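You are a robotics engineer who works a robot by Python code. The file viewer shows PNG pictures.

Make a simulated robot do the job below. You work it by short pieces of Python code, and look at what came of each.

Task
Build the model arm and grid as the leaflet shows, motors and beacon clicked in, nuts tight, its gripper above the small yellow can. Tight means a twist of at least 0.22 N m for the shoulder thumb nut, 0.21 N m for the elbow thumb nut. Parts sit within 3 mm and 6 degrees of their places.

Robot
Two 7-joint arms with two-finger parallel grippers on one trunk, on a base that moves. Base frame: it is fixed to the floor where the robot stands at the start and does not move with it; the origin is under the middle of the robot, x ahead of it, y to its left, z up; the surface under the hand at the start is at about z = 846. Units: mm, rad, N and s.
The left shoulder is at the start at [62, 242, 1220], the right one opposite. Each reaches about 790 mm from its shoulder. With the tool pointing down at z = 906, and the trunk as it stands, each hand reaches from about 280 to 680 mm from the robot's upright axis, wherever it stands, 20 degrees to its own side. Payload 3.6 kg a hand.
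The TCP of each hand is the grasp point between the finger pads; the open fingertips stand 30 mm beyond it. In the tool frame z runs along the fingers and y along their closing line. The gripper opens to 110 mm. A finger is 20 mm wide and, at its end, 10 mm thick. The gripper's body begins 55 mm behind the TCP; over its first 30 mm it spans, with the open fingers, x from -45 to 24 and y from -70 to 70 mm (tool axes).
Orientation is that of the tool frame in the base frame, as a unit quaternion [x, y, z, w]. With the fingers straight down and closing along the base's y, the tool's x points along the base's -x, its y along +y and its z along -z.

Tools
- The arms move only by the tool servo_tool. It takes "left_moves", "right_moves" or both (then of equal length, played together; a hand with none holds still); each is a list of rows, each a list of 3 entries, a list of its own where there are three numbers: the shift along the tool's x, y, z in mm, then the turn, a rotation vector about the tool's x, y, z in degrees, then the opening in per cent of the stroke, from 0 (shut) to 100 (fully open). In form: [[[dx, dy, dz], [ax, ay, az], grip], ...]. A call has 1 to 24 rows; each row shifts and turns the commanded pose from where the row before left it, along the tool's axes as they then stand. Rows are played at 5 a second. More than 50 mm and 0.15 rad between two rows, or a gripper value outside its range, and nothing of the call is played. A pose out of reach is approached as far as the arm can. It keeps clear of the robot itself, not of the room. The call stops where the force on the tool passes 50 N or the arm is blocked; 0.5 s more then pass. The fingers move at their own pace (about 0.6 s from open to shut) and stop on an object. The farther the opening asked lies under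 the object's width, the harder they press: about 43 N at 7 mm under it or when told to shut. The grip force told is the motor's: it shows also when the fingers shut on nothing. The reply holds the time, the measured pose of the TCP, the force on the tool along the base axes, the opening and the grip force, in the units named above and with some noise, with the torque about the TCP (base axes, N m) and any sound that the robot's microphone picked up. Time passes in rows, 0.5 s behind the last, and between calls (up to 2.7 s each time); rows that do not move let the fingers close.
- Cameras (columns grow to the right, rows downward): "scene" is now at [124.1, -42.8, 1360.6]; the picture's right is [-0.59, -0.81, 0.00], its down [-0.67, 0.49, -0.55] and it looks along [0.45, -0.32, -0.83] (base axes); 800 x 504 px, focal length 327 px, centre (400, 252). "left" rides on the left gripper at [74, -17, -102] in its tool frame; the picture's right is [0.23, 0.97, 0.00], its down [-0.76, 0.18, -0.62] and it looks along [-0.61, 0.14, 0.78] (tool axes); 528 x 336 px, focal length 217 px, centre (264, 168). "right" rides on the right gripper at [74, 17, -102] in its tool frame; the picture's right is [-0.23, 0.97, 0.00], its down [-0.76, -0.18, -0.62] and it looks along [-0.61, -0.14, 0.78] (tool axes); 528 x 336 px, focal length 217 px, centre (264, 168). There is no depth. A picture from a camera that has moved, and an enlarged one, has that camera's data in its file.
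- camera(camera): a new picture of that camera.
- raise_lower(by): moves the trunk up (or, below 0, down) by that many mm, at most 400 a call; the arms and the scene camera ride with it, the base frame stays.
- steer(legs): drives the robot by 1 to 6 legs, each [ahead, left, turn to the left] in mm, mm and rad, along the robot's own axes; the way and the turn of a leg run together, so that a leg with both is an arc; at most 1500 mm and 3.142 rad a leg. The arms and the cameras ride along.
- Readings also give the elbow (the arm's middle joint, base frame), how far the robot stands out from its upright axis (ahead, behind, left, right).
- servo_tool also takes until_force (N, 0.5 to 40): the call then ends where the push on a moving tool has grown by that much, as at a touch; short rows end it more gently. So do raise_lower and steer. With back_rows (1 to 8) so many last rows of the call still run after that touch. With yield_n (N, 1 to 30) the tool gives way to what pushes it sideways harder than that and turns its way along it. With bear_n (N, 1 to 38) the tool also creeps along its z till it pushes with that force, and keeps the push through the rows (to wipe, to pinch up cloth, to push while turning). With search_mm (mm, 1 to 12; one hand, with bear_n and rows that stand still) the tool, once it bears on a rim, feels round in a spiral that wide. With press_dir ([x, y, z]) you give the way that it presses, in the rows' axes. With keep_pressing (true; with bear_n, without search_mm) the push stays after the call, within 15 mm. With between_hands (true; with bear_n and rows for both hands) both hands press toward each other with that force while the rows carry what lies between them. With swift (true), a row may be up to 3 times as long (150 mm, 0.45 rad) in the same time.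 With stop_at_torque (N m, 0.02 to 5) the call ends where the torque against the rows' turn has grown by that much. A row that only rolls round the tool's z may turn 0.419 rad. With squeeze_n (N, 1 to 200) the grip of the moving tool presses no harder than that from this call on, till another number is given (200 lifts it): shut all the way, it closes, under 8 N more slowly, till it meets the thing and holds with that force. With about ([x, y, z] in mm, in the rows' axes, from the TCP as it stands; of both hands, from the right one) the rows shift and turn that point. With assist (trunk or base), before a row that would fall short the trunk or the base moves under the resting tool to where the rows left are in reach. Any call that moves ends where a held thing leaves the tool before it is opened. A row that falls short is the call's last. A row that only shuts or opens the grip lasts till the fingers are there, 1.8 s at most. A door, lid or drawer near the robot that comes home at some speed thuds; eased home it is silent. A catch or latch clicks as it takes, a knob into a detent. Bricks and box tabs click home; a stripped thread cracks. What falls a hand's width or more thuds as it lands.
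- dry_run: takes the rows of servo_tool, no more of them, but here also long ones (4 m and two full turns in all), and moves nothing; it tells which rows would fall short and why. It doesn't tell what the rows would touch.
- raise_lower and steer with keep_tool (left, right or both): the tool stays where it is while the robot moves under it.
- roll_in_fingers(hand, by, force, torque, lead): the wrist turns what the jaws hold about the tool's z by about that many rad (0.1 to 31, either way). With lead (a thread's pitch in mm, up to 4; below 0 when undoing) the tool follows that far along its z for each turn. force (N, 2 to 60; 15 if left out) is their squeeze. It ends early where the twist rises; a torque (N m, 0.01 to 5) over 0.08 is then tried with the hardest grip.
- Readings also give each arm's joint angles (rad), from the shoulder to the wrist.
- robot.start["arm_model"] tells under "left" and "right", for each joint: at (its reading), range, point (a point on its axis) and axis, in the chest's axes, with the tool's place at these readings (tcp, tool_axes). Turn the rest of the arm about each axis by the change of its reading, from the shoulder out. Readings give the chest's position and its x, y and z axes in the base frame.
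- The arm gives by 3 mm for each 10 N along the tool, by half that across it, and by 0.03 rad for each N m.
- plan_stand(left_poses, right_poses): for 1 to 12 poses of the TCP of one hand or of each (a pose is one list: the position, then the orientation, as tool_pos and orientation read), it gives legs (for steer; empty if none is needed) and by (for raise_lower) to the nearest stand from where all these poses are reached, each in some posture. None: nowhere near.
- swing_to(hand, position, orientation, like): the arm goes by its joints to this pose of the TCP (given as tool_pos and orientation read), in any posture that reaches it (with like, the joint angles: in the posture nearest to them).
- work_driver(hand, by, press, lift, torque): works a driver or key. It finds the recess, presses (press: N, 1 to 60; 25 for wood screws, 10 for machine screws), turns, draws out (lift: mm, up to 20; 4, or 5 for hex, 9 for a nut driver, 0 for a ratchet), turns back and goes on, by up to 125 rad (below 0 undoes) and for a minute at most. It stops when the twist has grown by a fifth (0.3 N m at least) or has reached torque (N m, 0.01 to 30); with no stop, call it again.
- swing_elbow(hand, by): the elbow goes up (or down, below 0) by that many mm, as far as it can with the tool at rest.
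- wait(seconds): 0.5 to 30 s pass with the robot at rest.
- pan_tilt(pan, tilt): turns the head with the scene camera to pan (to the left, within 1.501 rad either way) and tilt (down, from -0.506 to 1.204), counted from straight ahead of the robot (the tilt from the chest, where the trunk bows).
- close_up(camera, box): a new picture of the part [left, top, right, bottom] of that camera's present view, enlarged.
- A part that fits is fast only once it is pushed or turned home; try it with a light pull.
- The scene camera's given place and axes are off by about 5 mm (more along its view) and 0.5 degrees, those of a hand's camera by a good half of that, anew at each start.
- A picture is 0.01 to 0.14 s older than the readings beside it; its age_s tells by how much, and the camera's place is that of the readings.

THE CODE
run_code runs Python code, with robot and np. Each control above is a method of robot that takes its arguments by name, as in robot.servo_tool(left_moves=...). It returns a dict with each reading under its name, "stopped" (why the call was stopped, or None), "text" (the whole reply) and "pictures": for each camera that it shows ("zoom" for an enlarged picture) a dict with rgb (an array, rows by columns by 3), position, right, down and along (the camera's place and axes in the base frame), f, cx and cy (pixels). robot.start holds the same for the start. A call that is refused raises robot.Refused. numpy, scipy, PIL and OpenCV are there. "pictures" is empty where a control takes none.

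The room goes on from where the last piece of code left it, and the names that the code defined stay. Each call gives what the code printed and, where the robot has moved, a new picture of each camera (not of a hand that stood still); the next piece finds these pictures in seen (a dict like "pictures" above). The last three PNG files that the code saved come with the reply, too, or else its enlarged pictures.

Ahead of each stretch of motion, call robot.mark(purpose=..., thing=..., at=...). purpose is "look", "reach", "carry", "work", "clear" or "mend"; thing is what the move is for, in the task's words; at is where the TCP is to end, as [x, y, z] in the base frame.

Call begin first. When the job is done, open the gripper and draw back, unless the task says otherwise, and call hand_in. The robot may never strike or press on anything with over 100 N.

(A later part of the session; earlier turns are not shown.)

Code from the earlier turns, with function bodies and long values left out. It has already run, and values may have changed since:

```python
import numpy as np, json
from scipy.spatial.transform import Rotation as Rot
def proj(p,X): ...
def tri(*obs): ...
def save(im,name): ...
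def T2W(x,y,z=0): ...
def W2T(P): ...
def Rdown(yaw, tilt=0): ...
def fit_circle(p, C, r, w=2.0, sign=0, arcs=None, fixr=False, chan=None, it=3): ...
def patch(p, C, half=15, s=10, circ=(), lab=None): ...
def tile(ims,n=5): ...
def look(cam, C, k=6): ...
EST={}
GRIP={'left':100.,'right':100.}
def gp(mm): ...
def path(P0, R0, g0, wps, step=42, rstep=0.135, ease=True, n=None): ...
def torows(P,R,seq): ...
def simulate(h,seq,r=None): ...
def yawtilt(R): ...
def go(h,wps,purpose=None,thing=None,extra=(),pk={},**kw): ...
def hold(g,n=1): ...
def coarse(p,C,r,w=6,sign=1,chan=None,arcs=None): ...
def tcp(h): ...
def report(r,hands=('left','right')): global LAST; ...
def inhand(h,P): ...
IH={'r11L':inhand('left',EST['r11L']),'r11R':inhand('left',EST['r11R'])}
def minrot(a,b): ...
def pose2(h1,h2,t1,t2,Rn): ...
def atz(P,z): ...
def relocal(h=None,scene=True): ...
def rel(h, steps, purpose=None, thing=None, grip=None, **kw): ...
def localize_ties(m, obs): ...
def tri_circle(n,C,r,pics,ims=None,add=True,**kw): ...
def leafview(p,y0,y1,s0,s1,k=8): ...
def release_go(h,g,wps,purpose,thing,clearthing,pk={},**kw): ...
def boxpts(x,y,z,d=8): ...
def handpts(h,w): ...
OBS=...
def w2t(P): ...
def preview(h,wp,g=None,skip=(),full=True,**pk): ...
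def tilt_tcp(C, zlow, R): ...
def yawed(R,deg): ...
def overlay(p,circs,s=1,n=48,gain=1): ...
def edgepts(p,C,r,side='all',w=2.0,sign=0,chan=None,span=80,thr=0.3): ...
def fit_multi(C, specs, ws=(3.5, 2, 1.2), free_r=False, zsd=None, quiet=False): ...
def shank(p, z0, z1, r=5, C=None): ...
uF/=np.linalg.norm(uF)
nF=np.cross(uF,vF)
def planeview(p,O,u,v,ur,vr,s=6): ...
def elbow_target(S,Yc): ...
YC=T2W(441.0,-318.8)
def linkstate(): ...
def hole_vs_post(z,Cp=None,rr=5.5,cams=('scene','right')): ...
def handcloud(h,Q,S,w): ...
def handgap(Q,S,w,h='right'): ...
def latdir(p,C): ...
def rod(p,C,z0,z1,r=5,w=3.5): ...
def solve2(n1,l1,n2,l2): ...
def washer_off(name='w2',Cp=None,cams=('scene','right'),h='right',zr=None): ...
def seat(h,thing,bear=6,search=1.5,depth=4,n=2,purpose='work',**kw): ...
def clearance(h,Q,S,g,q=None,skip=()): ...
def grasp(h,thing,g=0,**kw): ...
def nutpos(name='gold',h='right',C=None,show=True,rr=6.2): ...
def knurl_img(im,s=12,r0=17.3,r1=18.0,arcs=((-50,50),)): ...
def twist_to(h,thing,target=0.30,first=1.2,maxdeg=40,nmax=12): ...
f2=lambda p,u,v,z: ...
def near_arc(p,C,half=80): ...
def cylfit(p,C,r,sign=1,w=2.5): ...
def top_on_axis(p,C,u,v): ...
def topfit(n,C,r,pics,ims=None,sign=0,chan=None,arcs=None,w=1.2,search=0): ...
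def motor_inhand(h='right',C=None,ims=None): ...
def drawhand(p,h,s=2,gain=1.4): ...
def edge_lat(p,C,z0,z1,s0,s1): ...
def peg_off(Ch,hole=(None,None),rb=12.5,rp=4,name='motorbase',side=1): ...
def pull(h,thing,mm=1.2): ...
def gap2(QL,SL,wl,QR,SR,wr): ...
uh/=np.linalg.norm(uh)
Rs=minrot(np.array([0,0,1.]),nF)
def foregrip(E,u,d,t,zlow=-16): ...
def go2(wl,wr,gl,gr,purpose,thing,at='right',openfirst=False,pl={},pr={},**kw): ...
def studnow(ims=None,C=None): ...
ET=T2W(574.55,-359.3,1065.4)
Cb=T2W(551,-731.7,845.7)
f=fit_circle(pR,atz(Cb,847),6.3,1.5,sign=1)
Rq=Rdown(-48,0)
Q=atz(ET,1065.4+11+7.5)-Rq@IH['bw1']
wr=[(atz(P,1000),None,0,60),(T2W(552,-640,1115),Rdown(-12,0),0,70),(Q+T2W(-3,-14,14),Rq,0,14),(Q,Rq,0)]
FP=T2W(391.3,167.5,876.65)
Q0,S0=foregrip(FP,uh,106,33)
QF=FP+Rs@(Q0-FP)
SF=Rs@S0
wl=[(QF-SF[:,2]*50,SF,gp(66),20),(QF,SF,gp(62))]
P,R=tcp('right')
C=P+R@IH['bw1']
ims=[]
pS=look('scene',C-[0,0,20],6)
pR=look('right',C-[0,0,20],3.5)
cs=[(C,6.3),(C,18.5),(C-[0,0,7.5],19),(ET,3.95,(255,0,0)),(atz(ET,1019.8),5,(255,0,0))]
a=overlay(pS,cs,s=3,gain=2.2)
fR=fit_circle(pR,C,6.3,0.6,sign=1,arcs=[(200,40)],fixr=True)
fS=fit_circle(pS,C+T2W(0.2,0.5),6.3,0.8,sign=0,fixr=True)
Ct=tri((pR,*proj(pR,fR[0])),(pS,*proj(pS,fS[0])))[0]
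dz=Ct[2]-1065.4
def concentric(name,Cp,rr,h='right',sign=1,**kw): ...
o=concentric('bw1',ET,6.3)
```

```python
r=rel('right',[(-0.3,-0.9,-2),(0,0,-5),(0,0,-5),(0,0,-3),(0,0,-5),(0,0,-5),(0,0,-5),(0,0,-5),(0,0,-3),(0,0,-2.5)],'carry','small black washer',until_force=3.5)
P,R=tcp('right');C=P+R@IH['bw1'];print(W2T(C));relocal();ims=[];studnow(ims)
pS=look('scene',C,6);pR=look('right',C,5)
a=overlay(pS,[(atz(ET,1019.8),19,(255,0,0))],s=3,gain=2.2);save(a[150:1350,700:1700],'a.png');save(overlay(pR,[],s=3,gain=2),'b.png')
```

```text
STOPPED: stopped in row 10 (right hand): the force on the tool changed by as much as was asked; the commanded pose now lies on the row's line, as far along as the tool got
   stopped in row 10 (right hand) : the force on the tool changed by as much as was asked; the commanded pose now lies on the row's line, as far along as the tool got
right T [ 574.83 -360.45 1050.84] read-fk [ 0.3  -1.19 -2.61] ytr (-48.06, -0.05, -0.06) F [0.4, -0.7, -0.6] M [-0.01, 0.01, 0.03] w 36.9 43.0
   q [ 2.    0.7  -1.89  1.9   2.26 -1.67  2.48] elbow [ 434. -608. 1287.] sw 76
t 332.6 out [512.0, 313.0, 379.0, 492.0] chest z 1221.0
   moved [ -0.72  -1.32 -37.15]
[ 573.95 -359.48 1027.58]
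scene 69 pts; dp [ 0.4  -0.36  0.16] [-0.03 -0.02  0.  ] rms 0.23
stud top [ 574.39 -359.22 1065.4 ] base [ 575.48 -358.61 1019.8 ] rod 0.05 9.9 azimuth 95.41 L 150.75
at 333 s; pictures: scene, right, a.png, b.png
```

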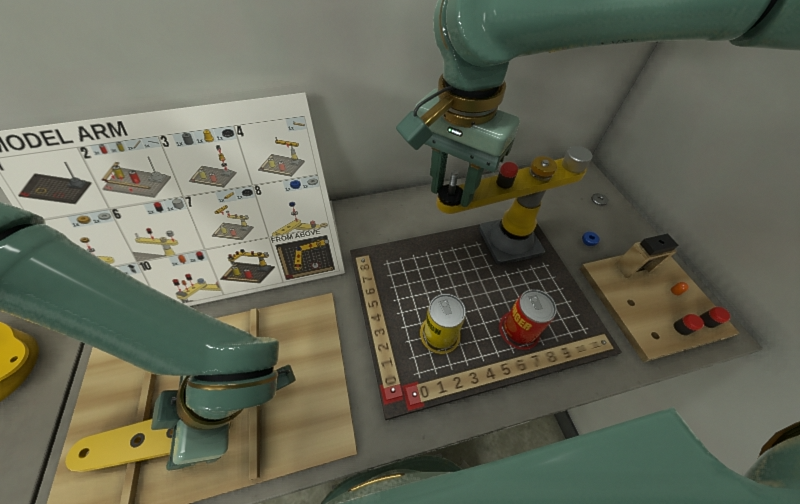

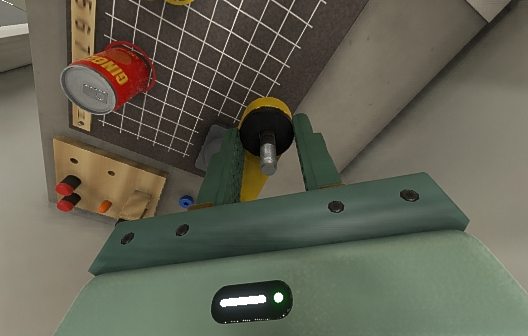

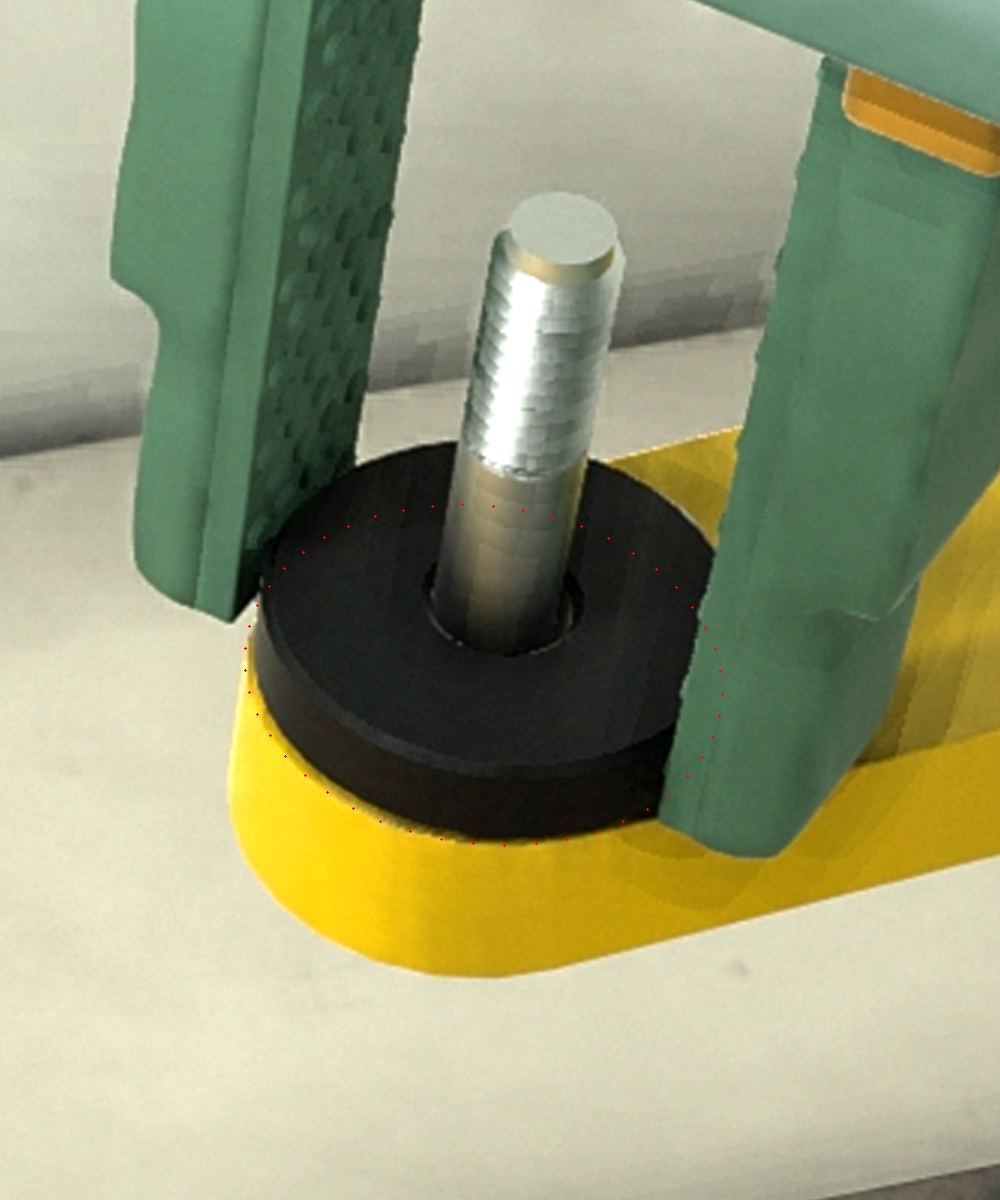

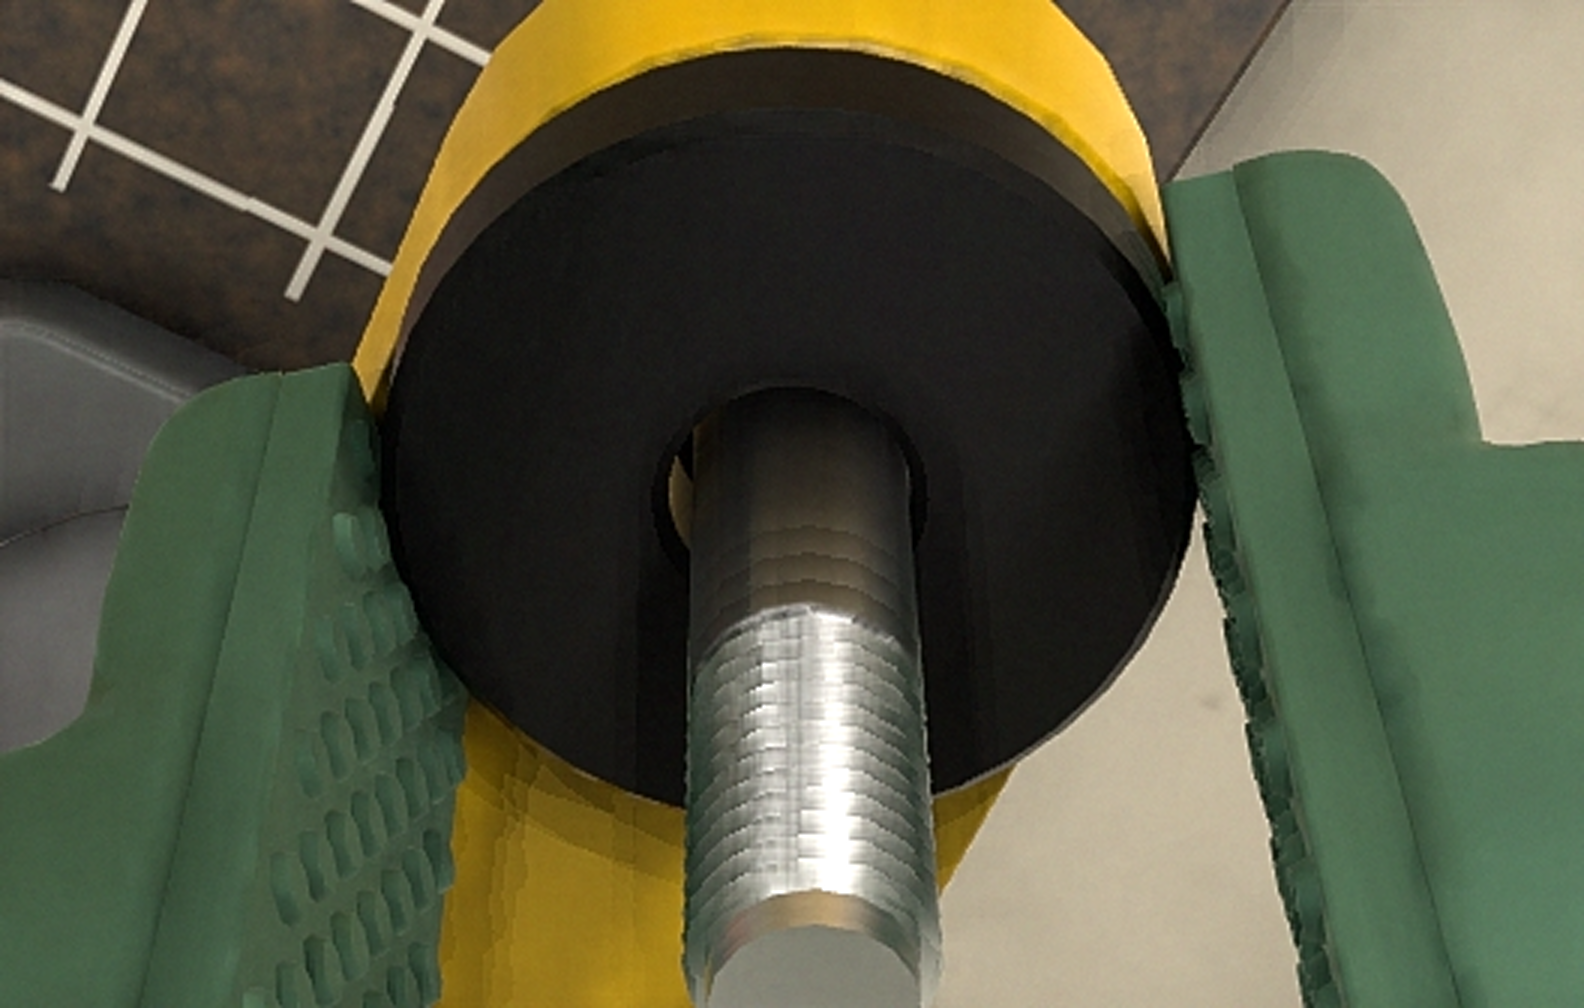

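```python
relocal('right');ims=[]
pr_=look('right',ET,6);ps_=look('scene',ET,6)
fa=fit_circle(pr_,coarse(pr_,ET,3.95,2,-1,None,None),3.95,0.6,sign=0,fixr=True);fb=fit_circle(ps_,ET,3.95,0.8,sign=0,fixr=True)
print('stud tip',W2T(tri((pr_,*proj(pr_,fa[0])),(ps_,*proj(ps_,fb[0])))[0]),W2T(fa[0]),W2T(fb[0]))
def ring(p,C,r,nrm,u,w=1.5,sign=1):
    # circle on a leaning plane: fit in a levelled copy of the view
    Rl_=minrot(nrm,np.array([0,0,1.]));q=dict(p);q['position']=C+Rl_@(p['position']-C)
    for k in ('right','down','along'): q[k]=Rl_@p[k]
    f=fit_circle(q,coarse(q,C,r,3,sign,None,None),r,w,sign=sign);return C+Rl_.T@(f[0]-C),f[1],f[2],patch(q,f[0],r*1.6,120/(r*1.6),[(f[0],f[1])])
for n,rr in (('foreA',8.4),('foreB',7.4)):
    p=look('left',EST[n],6);c,r_,e,im=ring(p,EST[n],rr,nF,uF);ims.append(im);print(n,W2T(c),round(r_,2),round(e,2),inhand('left',c))
save(tile(ims),'t.png')
OBS['bwU']=(574.5,-359.3,19,1027.3,1020)
Cw=EST['w1'];Rw=Rdown(-60,0);P,R=tcp('right')
wr=[(P+[0,0,62],None,gp(50),20),(T2W(640,-620,1105),Rdown(-56,0),gp(50),90),(atz(Cw,990),Rw,gp(50),50),(atz(Cw,897),Rw,gp(50))]
preview('right',wr+[(atz(Cw,870),Rw,gp(46),0)],g=gp(50),skip=('w1',))
```

```text
right 54 pts; dp [0.24 0.22 0.09] [-0.04  0.03 -0.02] rms 0.26
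stud tip [ 574.59 -359.19 1065.08] [ 574.37 -358.75 1065.4 ] [ 574.39 -359.21 1065.4 ]
foreA [391.18 112.28 871.04] 8.34 0.05 [-45.18  -0.37  46.9 ]
foreB [391.52  71.73 866.8 ] 7.37 0.0 [-10.99  -0.42  24.69]
[ 575. -361. 1074.] [ 2.05  0.7  -1.88  1.88  2.33 -1.71  2.48] 0.0 [ 426. -606. 1300.] 17 ('finger', 'bwU')
[ 578. -371. 1111.] [ 2.13  0.72 -1.87  1.85  2.44 -1.79  2.47] 0.0 [ 416. -610. 1318.] 21 ('finger', 'stud')
[ 588. -411. 1111.] [ 2.13  0.8  -1.88  1.82  2.44 -1.83  2.4 ] 0.0 [ 400. -631. 1311.] 31 ('finger', 'motorU')
[ 598. -451. 1110.] [ 2.12  0.88 -1.89  1.78  2.43 -1.86  2.33] 0.0 [ 386. -648. 1302.] 30 ('finger', 'motorU')
[ 608. -491. 1109.] [ 2.11  0.94 -1.89  1.71  2.42 -1.9   2.24] 0.0 [ 374. -661. 1295.] 36 ('finger', 'post')
[ 618. -531. 1108.] [ 2.1   0.99 -1.89  1.63  2.42 -1.93  2.16] 0.0 [ 364. -671. 1288.] 35 ('finger', 'cwU')
[ 627. -572. 1104.] [ 2.07  1.02 -1.89  1.53  2.4  -1.95  2.06] 0.0 [ 358. -677. 1280.] 31 ('finger', 'cwU')
[ 635. -611. 1093.] [ 2.03  1.05 -1.88  1.42  2.37 -1.94  1.95] 0.0 [ 355. -681. 1272.] 39 ('finger', 'cwU')
[ 642. -648. 1076.] [ 1.98  1.06 -1.86  1.31  2.33 -1.91  1.83] 0.0 [ 354. -684. 1261.] 68 ('finger', 'cwU')
[ 646. -682. 1053.] [ 1.91  1.06 -1.85  1.19  2.29 -1.86  1.7 ] 0.0 [ 357. -684. 1250.] 69 ('body', 'back wall')
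[ 649. -714. 1026.] [ 1.83  1.05 -1.84  1.05  2.26 -1.79  1.57] 0.0 [ 362. -681. 1237.] 44 ('body', 'right wall')
[ 652. -742.  996.] [ 1.74  1.01 -1.82  0.89  2.25 -1.72  1.43] 0.0 [ 373. -674. 1222.] 17 ('body', 'right wall')
[ 653. -756.  957.] [ 1.64  0.96 -1.81  0.75  2.24 -1.63  1.31] 0.0 [ 384. -664. 1202.] 3 ('body', 'right wall')
[ 653. -757.  916.] [ 1.54  0.91 -1.8   0.66  2.24 -1.53  1.22] 0.0 [ 393. -654. 1180.] 2 ('body', 'right wall')
[ 653. -757.  885.] [ 1.46  0.85 -1.78  0.54  2.26 -1.47  1.14] 0.0 [ 403. -640. 1161.] 2 ('body', 'right wall')
[ 653. -757.  870.] [ 1.42  0.81 -1.77  0.46  2.27 -1.45  1.09] 0.0 [ 409. -631. 1150.] 2 ('body', 'right wall')
16 every row is in reach
at 333 s; pictures: scene, t.png
```

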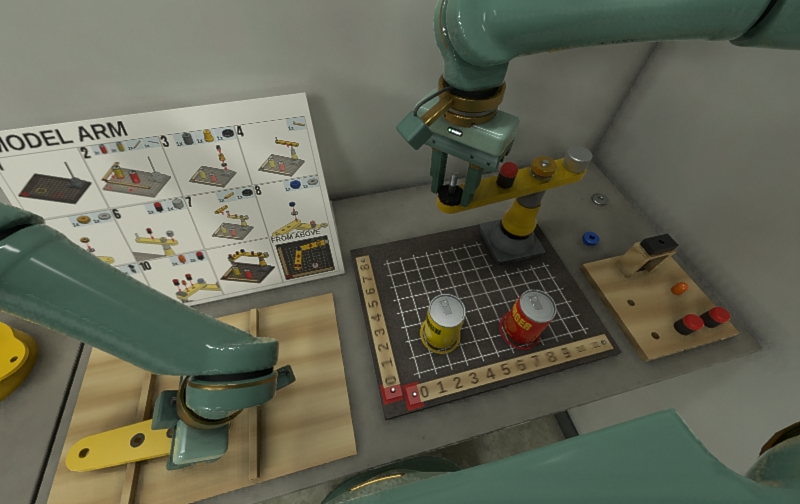

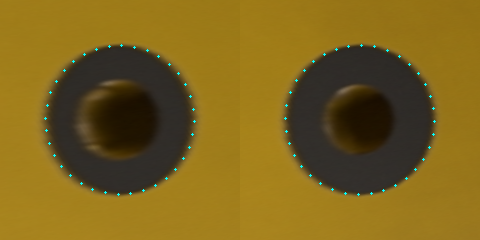

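```python
ET=T2W(574.55,-359.2,1065.1)
Rw=Rdown(-86,5)
def tipaim(C,zlow,R,ahead):
    # TCP with the lowest fingertip corner at zlow and the vertical through C that far ahead of it
    Q=tilt_tcp(C,zlow,R);x=R[:,0]*[1,1,0];x/=np.linalg.norm(x);return Q+x*ahead
QW=tipaim(Cw,839.5,Rw,8)
wr=[(P+[0,0,64],None,gp(50),20),(T2W(636,-610,1108),Rdown(-68,2),gp(50),90),(QW+T2W(0,12,120),Rw,gp(50),50),(QW+[0,0,28],Rw,gp(50))]
preview('right',wr+[(QW,Rw,gp(46),0)],g=gp(50),skip=('w1',))
```

```text
[ 575. -361. 1074.] [ 2.05  0.7  -1.88  1.88  2.33 -1.71  2.48] 0.0 [ 426. -606. 1300.] 17 ('finger', 'bwU')
[ 577. -368. 1112.] [ 2.13  0.71 -1.87  1.85  2.44 -1.78  2.48] 0.0 [ 416. -608. 1320.] 23 ('finger', 'stud')
[ 587. -408. 1114.] [ 2.14  0.79 -1.89  1.83  2.44 -1.82  2.45] 0.0 [ 401. -629. 1314.] 34 ('finger', 'motorU')
[ 596. -448. 1113.] [ 2.14  0.87 -1.91  1.79  2.43 -1.85  2.41] 0.0 [ 387. -646. 1307.] 33 ('finger', 'motorU')
[ 606. -488. 1111.] [ 2.14  0.93 -1.92  1.73  2.42 -1.89  2.36] 0.0 [ 374. -659. 1301.] 39 ('finger', 'post')
[ 616. -527. 1110.] [ 2.14  0.98 -1.93  1.65  2.41 -1.91  2.31] 0.0 [ 364. -669. 1294.] 37 ('finger', 'cwU')
[ 625. -567. 1105.] [ 2.12  1.02 -1.93  1.56  2.38 -1.92  2.26] 0.0 [ 357. -676. 1287.] 32 ('finger', 'cwU')
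[ 633. -606. 1094.] [ 2.08  1.04 -1.93  1.47  2.35 -1.91  2.19] 0.0 [ 353. -681. 1278.] 31 ('finger', 'cwU')
[ 639. -642. 1075.] [ 2.03  1.06 -1.94  1.37  2.29 -1.87  2.14] 0.0 [ 352. -684. 1268.] 58 ('finger', 'cwU')
[ 644. -675. 1051.] [ 1.97  1.06 -1.94  1.27  2.24 -1.81  2.08] 0.0 [ 354. -685. 1257.] 71 ('elbow', 'right wall')
[ 648. -705. 1024.] [ 1.9   1.05 -1.94  1.15  2.2  -1.73  2.02] 0.0 [ 359. -683. 1245.] 73 ('elbow', 'right wall')
[ 652. -732.  994.] [ 1.81  1.02 -1.94  1.02  2.17 -1.64  1.96] 0.1 [ 368. -678. 1231.] 55 ('body', 'right wall')
[ 653. -748.  956.] [ 1.71  0.99 -1.93  0.9   2.16 -1.54  1.86] 0.1 [ 377. -671. 1213.] 40 ('body', 'right wall')
[ 653. -754.  915.] [ 1.61  0.94 -1.92  0.8   2.16 -1.44  1.77] 0.1 [ 387. -661. 1191.] 34 ('body', 'right wall')
[ 653. -756.  885.] [ 1.52  0.89 -1.91  0.7   2.17 -1.38  1.7 ] 0.0 [ 395. -651. 1173.] 32 ('body', 'right wall')
[ 653. -756.  870.] [ 1.48  0.86 -1.9   0.65  2.18 -1.35  1.66] 0.0 [ 399. -645. 1163.] 32 ('body', 'right wall')
16 every row is in reach
at 333 s; pictures: scene
```

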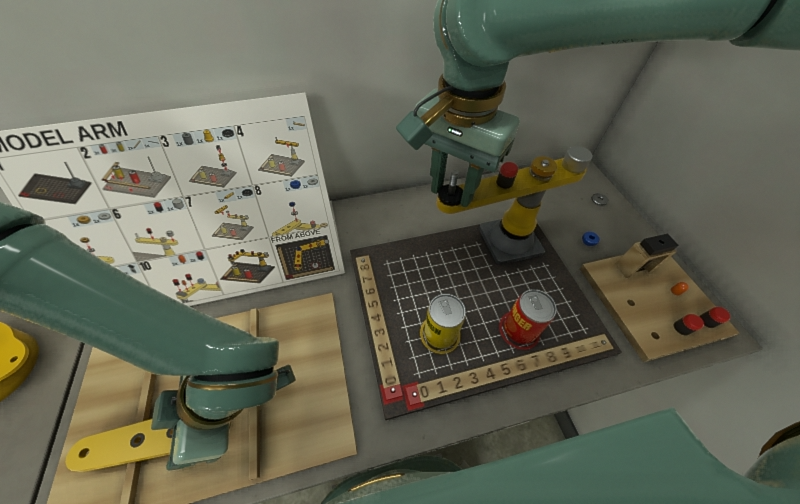

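```python
wr[-1]=(QW+[0,0,20],Rw,gp(50))
r=release_go('right',gp(50),wr,'reach','steel washer','small black washer')
relocal();ims=[];studnow()
pR=look('right',Cw,5);pS=look('scene',Cw,6)
f=fit_circle(pR,coarse(pR,Cw,16.9,4,-1,None,None),16.3,1.0,sign=0);print(W2T(f[0]),f[1:])
save(overlay(pR,[(f[0],f[1]),(f[0],6.3)],s=2,gain=1.6),'a.png')
```

```text
right T [ 654.42 -755.86  890.65] read-fk [ 0.58 -1.16 -0.27] ytr (-85.76, 4.93, 0.12) F [-0.2, -1.2, 0.4] M [0.01, 0.02, 0.02] w 49.7 0.1
   q [ 1.52  0.91 -1.85  0.73  2.13 -1.41  1.72] elbow [ 393. -653. 1176.] sw 69
t 337.3 out [593.0, 313.0, 379.0, 611.0] chest z 1221.0
   off aim [1.17 0.49 0.39] [ 0.06 -0.12  0.24]
scene 69 pts; dp [ 0.41 -0.33  0.03] [-0.02 -0.02  0.  ] rms 0.23
stud top [ 574.74 -359.37 1065.1 ] base [ 574.07 -359.24 1019.8 ] rod -0.07 9.95 azimuth 95.29 L 150.57
[ 652.76 -756.91  843.5 ] (np.float64(16.94088578400756), 0.05076000594272223)
at 337 s; pictures: scene, right, a.png
```

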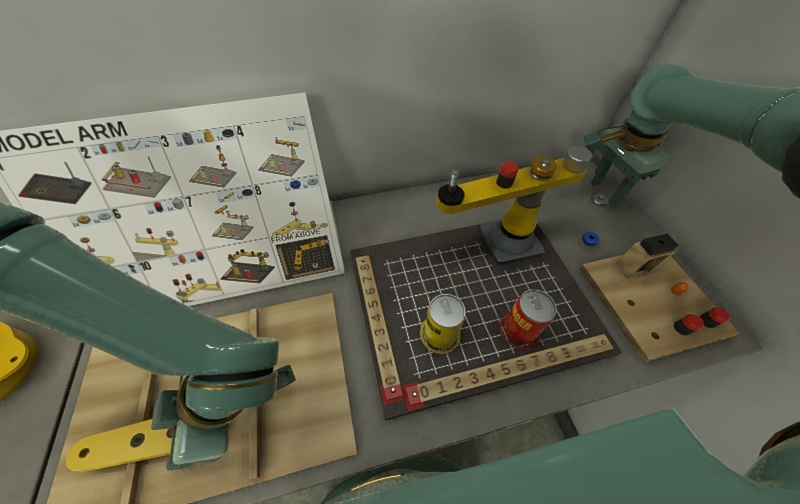

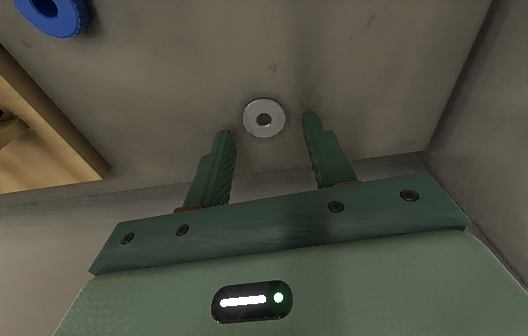

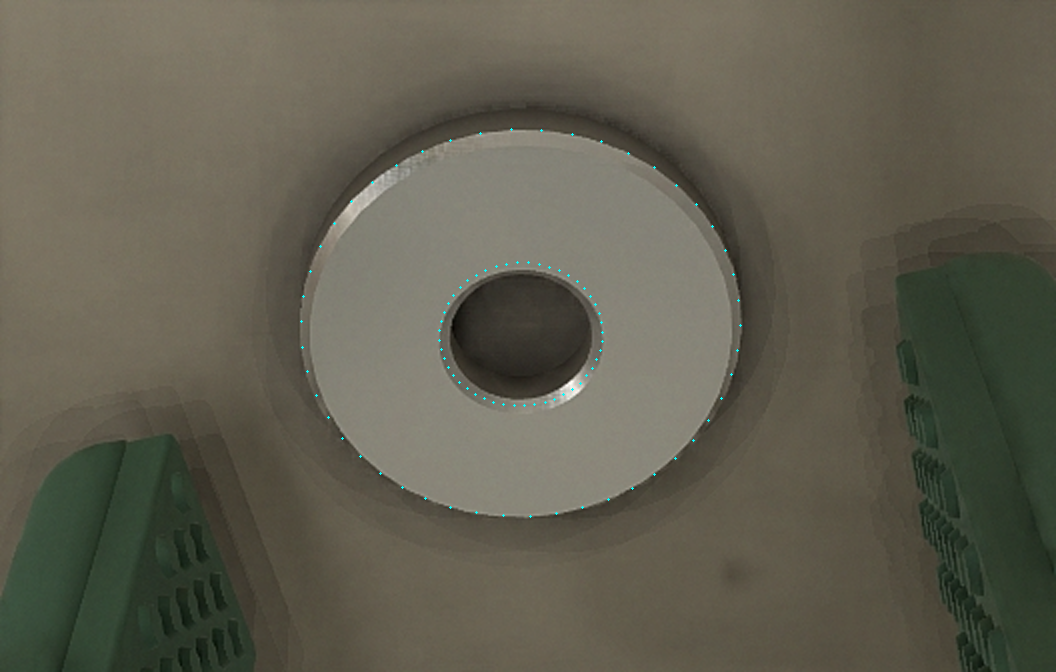

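```python
Cw=T2W(652.8,-757.3,843.5);QW=tipaim(Cw,839.5,Rw,7)
r=go('right',[(QW+[0,0,7],Rw,gp(46),4),(QW-[0,0,2.5],Rw,gp(43))],'reach','steel washer',pk=dict(n=5),until_force=2.5)
pR=look('right',Cw,4)
f=fit_circle(pR,coarse(pR,Cw,6.3,3,1,None,None),6.3,0.8,sign=1);print(W2T(f[0]),f[1:],inhand('right',f[0]))
P,R=tcp('right');print('tip z',(P+R@np.array([10,0,30.]))[2])
save(overlay(pR,[(f[0],f[1]),(f[0],16.2)],s=2,gain=1.6),'a.png')
```

```text
STOPPED: stopped in row 5 (right hand): the force on the tool changed by as much as was asked; the commanded pose now lies on the row's line, as far along as the tool got
   stopped in row 5 (right hand) : the force on the tool changed by as much as was asked; the commanded pose now lies on the row's line, as far along as the tool got
right T [ 652.62 -756.98  871.42] read-fk [-0.56 -1.87 -2.56] ytr (-86.36, 5.12, -0.12) F [-0.4, -0.1, 0.0] M [-0.01, -0.03, 0.02] w 43.7 0.0
   q [ 1.47  0.87 -1.84  0.67  2.13 -1.38  1.69] elbow [ 398. -648. 1157.] sw 68
t 339.1 out [591.0, 313.0, 379.0, 613.0] chest z 1221.0
   off aim [-0.21  0.66  3.67] [-0.11  0.13 -0.36]
[ 652.77 -756.57  843.5 ] (np.float64(6.332998417049353), 0.045342006274283086) [ 2.89  0.24 27.78]
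tip z 840.6512482370737
at 339 s; pictures: scene, right, a.png
```

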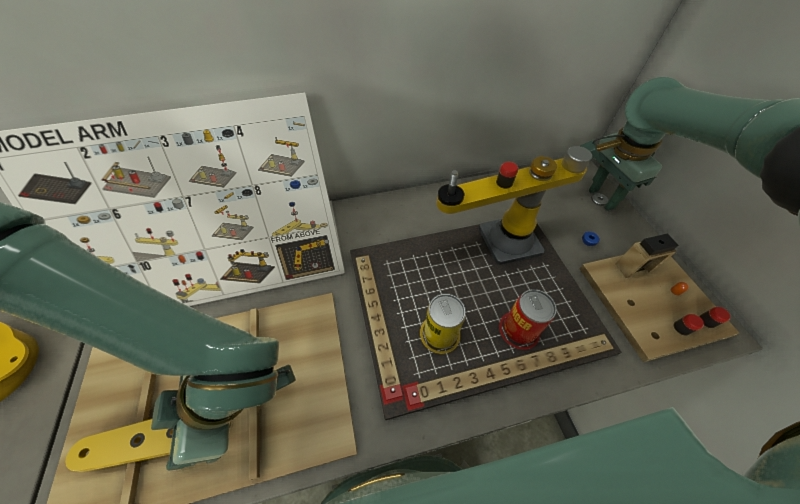

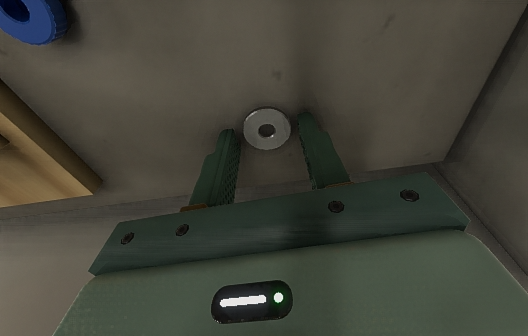

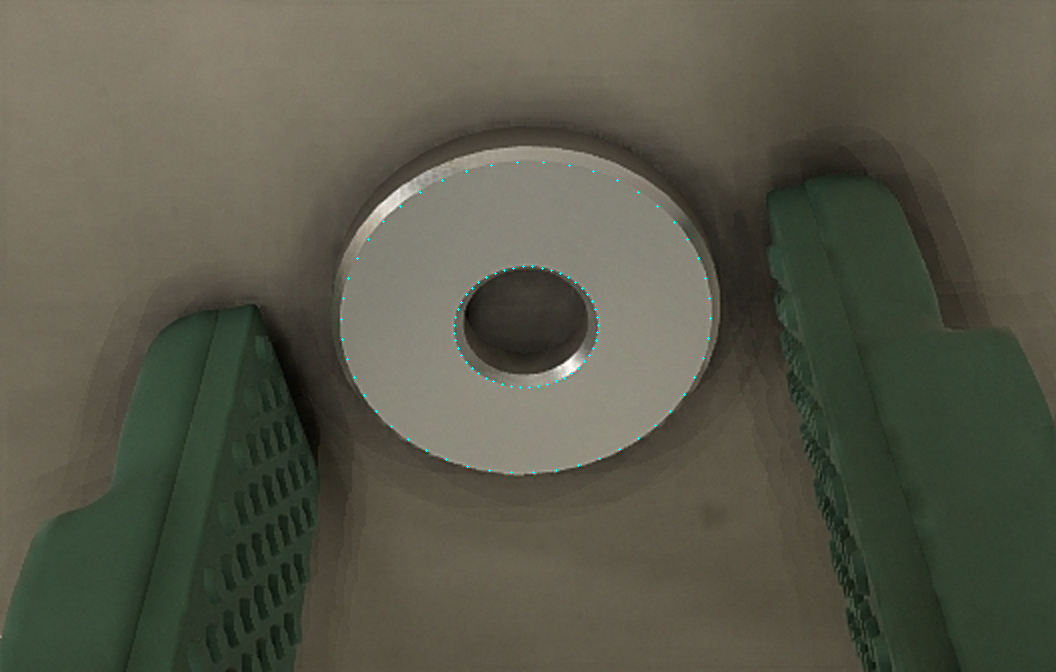

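```python
P,R=tcp('left');robot.mark(purpose='reach',thing='forearm link and steel washer',at=[float(v) for v in P])
r=robot.servo_tool(left_moves=hold(0),right_moves=hold(0));GRIP['left']=GRIP['right']=0;report(r)
pR=look('right',Cw,4)
f=fit_circle(pR,coarse(pR,Cw,6.3,3,1,None,None),6.3,0.8,sign=1);IH['w1']=inhand('right',f[0]);print(W2T(f[0]),f[1:],IH['w1'])
ims=[patch(pR,f[0],22,6,[(f[0],6.3),(f[0],16.2)])]
relocal();o={}
for n,rr in (('foreA',8.4),('foreB',7.4)):
    p=look('left',EST[n],6);c,r_,e,im=ring(p,EST[n]+T2W(-0.7,2.5),rr,nF,uF);ims.append(im);print(n,W2T(c),round(r_,2),round(e,2),inhand('left',c));o[n]=c
for n,rr in (('foreP',5.8),('foreA',8.4)):
    p=look('scene',EST[n],6);c,r_,e,im=ring(p,EST[n],rr,nF,uF);ims.append(im);print(n,'scene',W2T(c),round(r_,2),round(e,2),inhand('left',c));o[n+'S']=c
save(tile(ims),'t.png')
pL=look('left',EST['foreA'],3);save(overlay(pL,[],s=3,gain=1.6),'a.png')
```

```text
left_mean force : [0.37, -0.03, 0.2]
   right_mean force : [0.03, 0.15, 0.15]
left T [391.8   47.24 878.85] read-fk [ 0.68 -1.63 -0.69] ytr (90.39, 39.04, 0.3) F [-0.5, -0.4, 1.1] M [-0.02, -0.03, 0.0] w 49.0 42.7
   q [ 1.76  0.27 -2.43  2.25 -2.34  1.81 -0.12] elbow [ 494.  124. 1214.] sw 58
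right T [ 652.42 -757.05  870.97] read-fk [-0.12 -1.93 -1.86] ytr (-86.36, 5.08, -0.18) F [1.0, 0.7, -0.4] M [-0.04, 0.02, -0.01] w 32.0 42.9
   q [ 1.46  0.87 -1.84  0.67  2.13 -1.38  1.69] elbow [ 398. -648. 1157.] sw 68
t 340.1 out [591.0, 313.0, 379.0, 613.0] chest z 1221.0
[ 652.15 -756.93  843.5 ] (np.float64(6.306428804484078), 0.05065507888052245) [ 2.57 -0.17 27.35]
scene 69 pts; dp [ 0.41 -0.31  0.  ] [-0.02 -0.02  0.01] rms 0.23
foreA [391.22 113.14 870.87] 8.4 0.05 [-46.16   0.09  47.7 ]
foreB [391.42  72.24 866.59] 7.42 0.05 [-11.7    0.15  25.27]
foreP scene [391.37 167.55 876.71] 5.73 0.1 [-92.1   -0.39  77.44]
foreA scene [391.67 109.41 870.75] 8.32 0.0 [-43.19  -0.33  45.45]
at 340 s; pictures: scene, right, left, t.png, a.png
```

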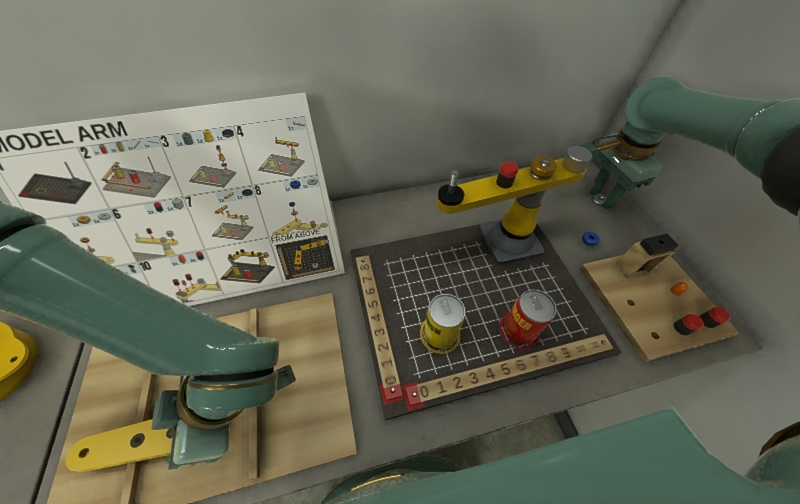

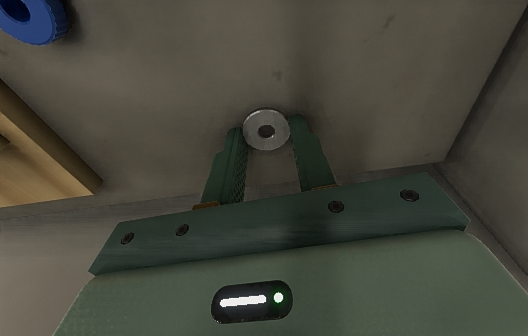

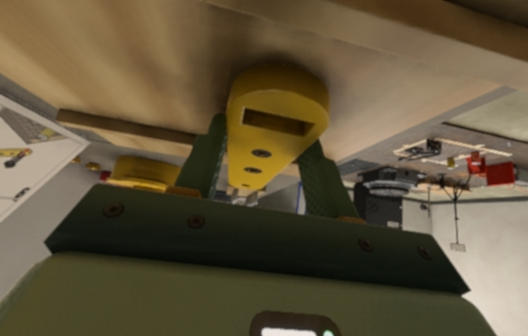

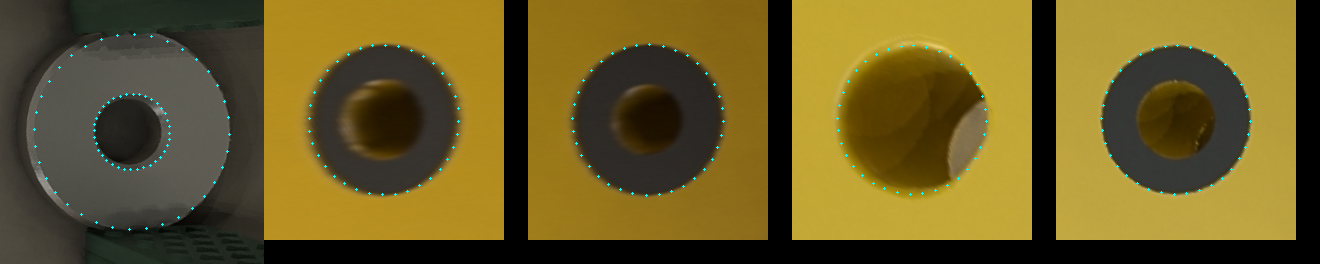

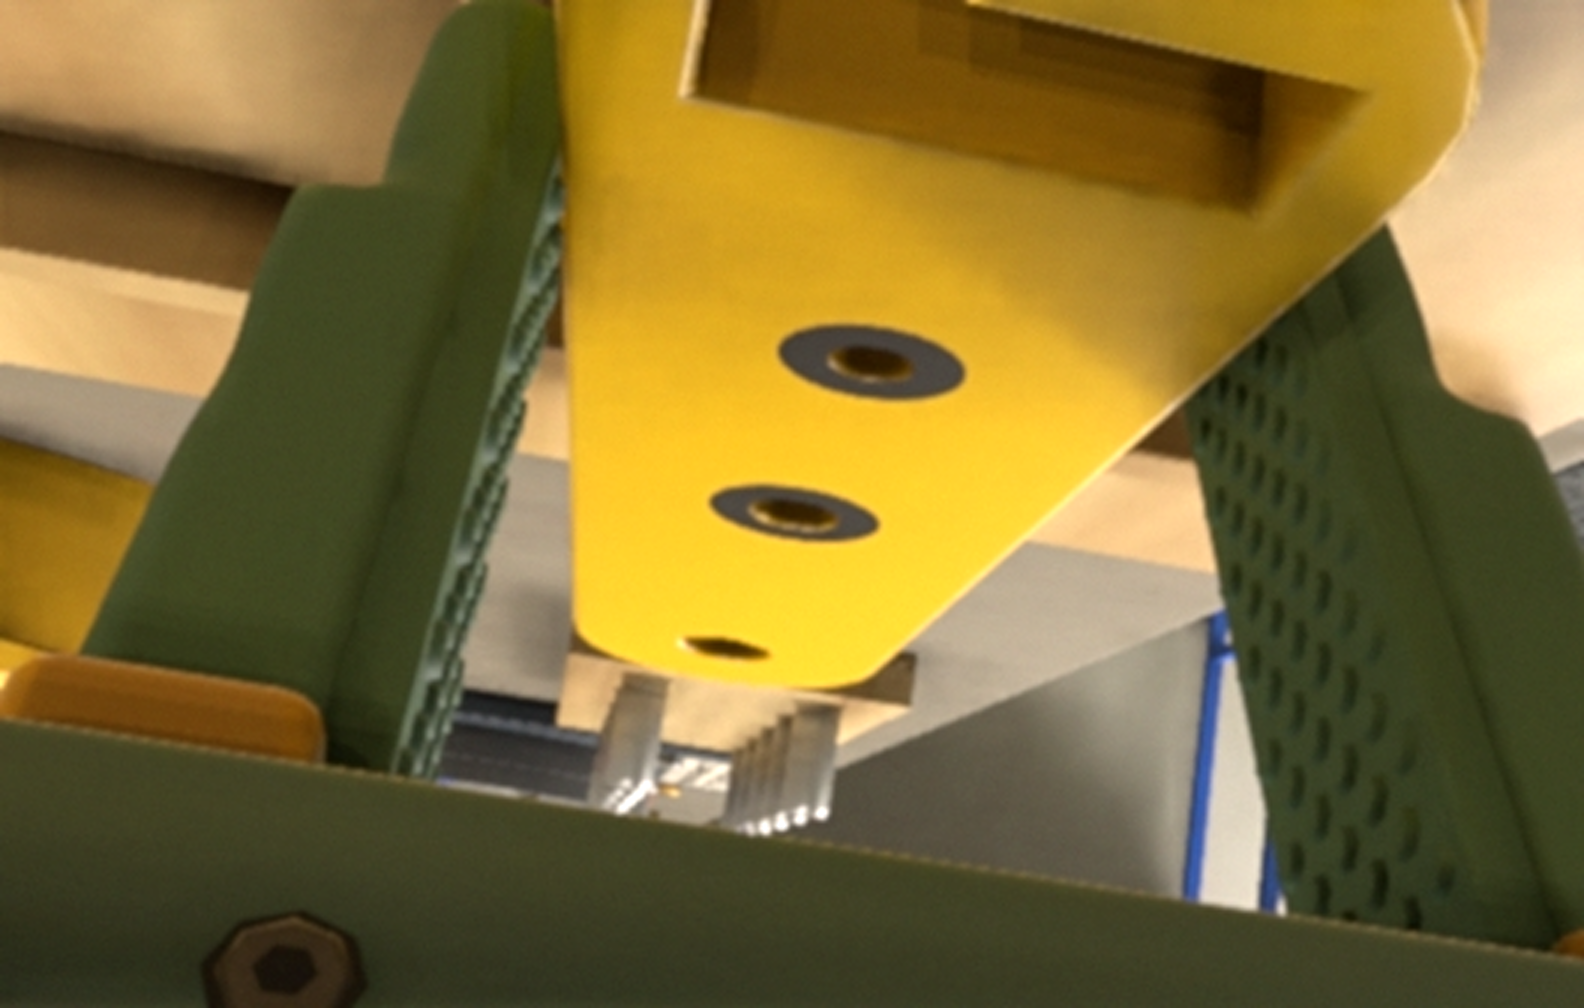

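```python
pL=look('left',EST['foreA'],6);pS=look('scene',EST['foreA'],6)
A,res_=tri((pL,*proj(pL,o['foreA'])),(pS,*proj(pS,o['foreAS'])));print(W2T(A),res_)
dA=A-o['foreAS'];Pl,Rl=tcp('left')
FPw=o['forePS']+dA;uW=(A-FPw)/np.linalg.norm(A-FPw);print(W2T(uW*100),np.linalg.norm(A-FPw))
IH['foreP']=inhand('left',FPw);IH['foreA']=inhand('left',A);IH['foreU']=Rl.T@uW;n_=nF-(nF@uW)*uW;IH['foreN']=Rl.T@(n_/np.linalg.norm(n_))
print(IH['foreP'],IH['foreU'],IH['foreN'])
def forepose(Ctop,u=None):
    u=(YC-Ctop)*[1,1,0] if u is None else u;u=u/np.linalg.norm(u);z=np.array([0,0,1.])
    Wm=np.stack([u,np.cross(z,u),z],1);Hm=np.stack([IH['foreU'],np.cross(IH['foreN'],IH['foreU']),IH['foreN']],1)
    S=Wm@Hm.T;return Ctop-S@IH['foreP'],S
QL,SL=forepose(atz(ET,1065.1+14.5+9));print(W2T(QL),yawtilt(SL))
wl=[(Pl+T2W(6,-4,55),None,0,30),(T2W(440,-110,1040),Rdown(52,35),0,90),(QL+T2W(-6,30,24),Rdown(-6,33.3),0,25),(QL,SL,0)]
P,R=tcp('right');RW=yawed(R,-48-yawtilt(R)[0]) if False else Rot.from_euler('z',np.radians(-48-yawtilt(R)[0])).as_matrix()@R
QWt=T2W(602,-404,1142)
wr=[(P+T2W(0,3,110),None,0,60),(T2W(636,-640,1125),Rdown(-70,5),0,90),(QWt,RW,0)]
sl=path(Pl,Rl,0,wl);sr=path(P,R,0,wr);n=max(len(sl),len(sr));sl=path(Pl,Rl,0,wl,n=n);sr=path(P,R,0,wr,n=n)
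for a,b,x,y in zip(sl,sr,simulate('left',sl),simulate('right',sr)):
    c=clearance('left',a[0],a[1],gp(49),x[0]);c2=clearance('right',b[0],b[1],gp(33),y[0],skip=('w1',))
    print(W2T(a[0]).round(),x[0],round(x[1],1),round(c[0]),c[1:],'piv',W2T(a[0]+a[1]@IH['foreP']).round(),'| R',round(c2[0]),c2[1:],'gap',round(gap2(a[0],a[1],49,b[0],b[1],33)))
print(n,robot.dry_run(left_moves=torows(Pl,Rl,sl),right_moves=torows(P,R,sr))['text'])
QLf,SLf=forepose(atz(ET,1042));print(simulate('left',sl+[(QLf,SLf,0)])[-1],robot.dry_run(left_moves=torows(Pl,Rl,sl+[(QLf,SLf,0)]))['text'])
```

```text
[391.55 108.83 871.73] [np.float64(0.13985853241684645), np.float64(0.1398585324167278)]
[  0.52 -99.48 -10.2 ] 58.443574270945454
[-92.27  -0.27  76.32] [ 0.84  0.   -0.55] [-0.55  0.01 -0.84]
[ 460.68 -324.67 1101.97] (-16.77, 33.19, 0.29)
[394.  46. 901.] [ 1.81  0.29 -2.4   2.29 -2.3   1.84 -0.15] 0.0 59 ('camera', 'plate') piv [394. 165. 900.] | R 32 ('body', 'right wall') gap 567
[400.  34. 937.] [ 1.91  0.28 -2.33  2.33 -2.22  1.88 -0.21] 0.0 95 ('camera', 'plate') piv [403. 153. 935.] | R 33 ('body', 'right wall') gap 555
[408.   7. 959.] [ 1.97  0.2  -2.26  2.34 -2.18  1.89 -0.29] 0.0 119 ('camera', 'plate') piv [426. 125. 956.] | R 37 ('body', 'right wall') gap 533
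[416. -23. 980.] [ 2.02  0.13 -2.19  2.33 -2.14  1.9  -0.38] 0.0 141 ('camera', 'ycan') piv [450.  92. 975.] | R 46 ('body', 'right wall') gap 502
[ 424.  -53. 1000.] [ 2.08  0.07 -2.12  2.3  -2.11  1.9  -0.49] 0.0 135 ('camera', 'ycan') piv [472.  57. 994.] | R 58 ('body', 'right wall') gap 467
[ 431.  -83. 1020.] [ 2.14  0.01 -2.05  2.27 -2.08  1.89 -0.61] 0.0 137 ('camera', 'ycan') piv [ 493.   19. 1012.] | R 70 ('elbow', 'right wall') gap 429
[ 437. -114. 1038.] [ 2.19 -0.03 -1.99  2.23 -2.07  1.88 -0.72] 0.0 144 ('camera', 'ycan') piv [ 512.  -21. 1028.] | R 68 ('elbow', 'right wall') gap 393
[ 440. -137. 1051.] [ 2.23 -0.07 -1.95  2.2  -2.06  1.86 -0.83] 0.0 153 ('camera', 'ycan') piv [ 527.  -54. 1040.] | R 69 ('elbow', 'right wall') gap 361
[ 443. -160. 1063.] [ 2.27 -0.1  -1.91  2.17 -2.06  1.83 -0.93] 0.0 147 ('finger', 'ycan') piv [ 540.  -89. 1052.] | R 61 ('finger', 'cwU') gap 328
[ 446. -183. 1074.] [ 2.3  -0.12 -1.88  2.14 -2.07  1.8  -1.04] 0.0 136 ('finger', 'ycan') piv [ 550. -126. 1063.] | R 52 ('finger', 'cwU') gap 280
[ 448. -207. 1085.] [ 2.32 -0.14 -1.84  2.11 -2.07  1.76 -1.14] 0.0 130 ('finger', 'ycan') piv [ 559. -164. 1074.] | R 55 ('finger', 'cwU') gap 230
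[ 450. -231. 1096.] [ 2.34 -0.16 -1.81  2.07 -2.07  1.72 -1.25] 0.0 128 ('finger', 'bwU') piv [ 565. -203. 1084.] | R 59 ('finger', 'cwU') gap 182
[ 452. -255. 1107.] [ 2.35 -0.17 -1.78  2.03 -2.07  1.67 -1.36] 0.0 116 ('finger', 'stud') piv [ 570. -242. 1095.] | R 61 ('finger', 'post') gap 139
[ 453. -279. 1118.] [ 2.35 -0.18 -1.75  1.98 -2.07  1.62 -1.48] 0.0 107 ('finger', 'stud') piv [ 572. -281. 1105.] | R 60 ('finger', 'motorU') gap 108
[ 456. -301. 1119.] [ 2.33 -0.2  -1.75  1.94 -2.08  1.55 -1.58] 0.0 102 ('finger', 'stud') piv [ 574. -319. 1106.] | R 59 ('finger', 'motorU') gap 97
[ 459. -317. 1108.] [ 2.3  -0.22 -1.77  1.91 -2.11  1.49 -1.63] 0.0 96 ('finger', 'stud') piv [ 575. -347. 1095.] | R 61 ('finger', 'motorU') gap 89
[ 461. -325. 1102.] [ 2.28 -0.23 -1.78  1.9  -2.12  1.46 -1.66] 0.0 94 ('finger', 'stud') piv [ 575. -359. 1089.] | R 61 ('finger', 'stud') gap 85
17 every row is in reach
(array([ 2.2 , -0.28, -1.87,  1.91, -2.21,  1.42, -1.55]), np.float64(0.02764656853382958), array([ 442.6 ,  -55.78, 1354.78]), np.float64(52.486670901239734)) every row is in reach
at 340 s; pictures: scene, 2438_zoom.png, 2440_zoom.png
```

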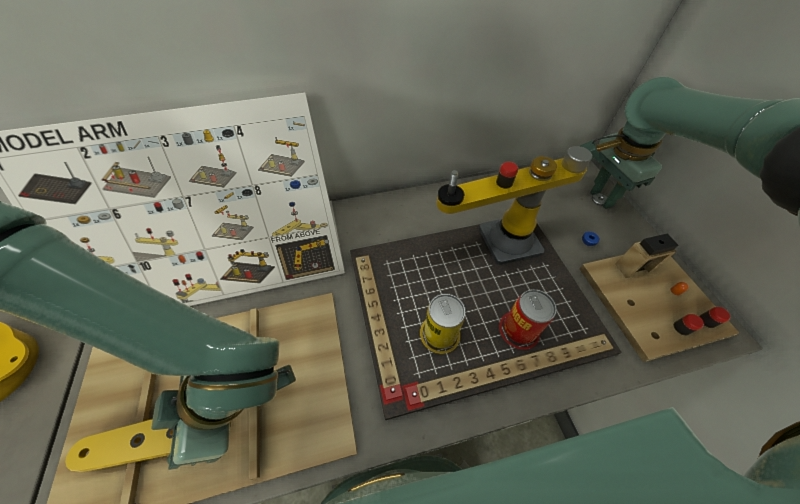

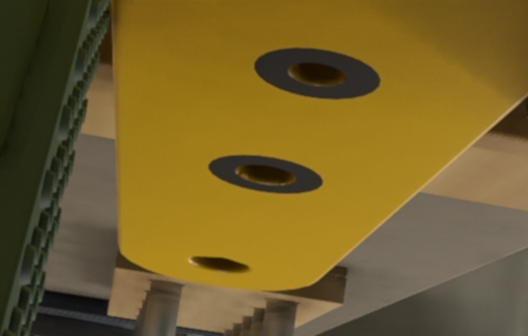

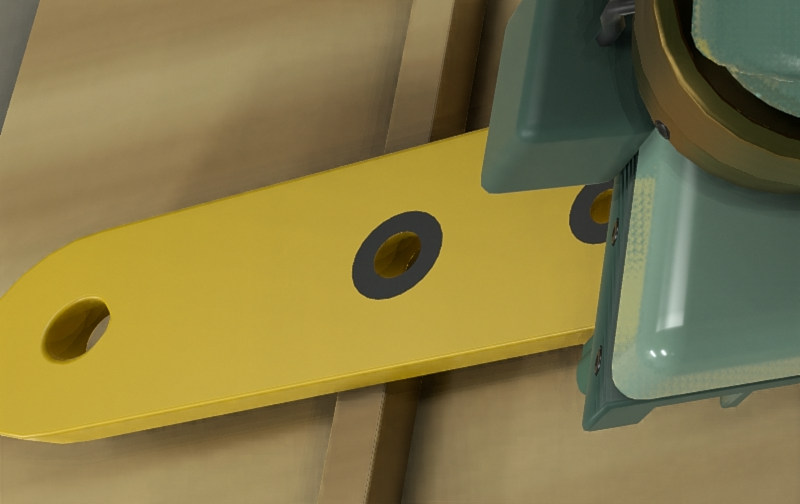

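```python
QL,SL=forepose(atz(ET,1065.1+14.5+13))
wl=[(Pl+T2W(6,-4,55),None,0,30),(T2W(440,-110,1040),Rdown(52,35),0,90),(QL+T2W(-6,30,20),Rdown(-6,33.3),0,25),(QL,SL,0)]
OBS.pop('w1')
r=go2(wl,wr,0,0,'carry','forearm link',at='left')
```

```text
left T [ 459.62 -326.49 1106.79] read-fk [ 1.43 -1.38 -0.23] ytr (-16.74, 33.04, 0.27) F [0.8, -0.3, -1.2] M [-0.01, 0.04, 0.03] w 49.0 42.5
   q [ 2.29 -0.23 -1.76  1.9  -2.1   1.47 -1.67] elbow [ 430.  -40. 1380.] sw 52
right T [ 600.92 -404.29 1141.24] read-fk [ 0.15 -0.51 -2.61] ytr (-48.0, 5.35, -0.2) F [0.1, -0.2, 0.8] M [0.03, 0.01, 0.01] w 32.0 42.6
   q [ 2.14  0.74 -1.81  1.78  2.46 -1.96  2.47] elbow [ 408. -618. 1315.] sw 79
t 343.9 out [535.0, 313.0, 306.0, 504.0] chest z 1220.8
   off aim left [-1.06 -1.82  0.83] [0.04 0.14 0.03]
   off aim right [-1.08 -0.29 -0.76] [-0.24 -0.14  0.  ]
at 344 s; pictures: scene, right, left
```

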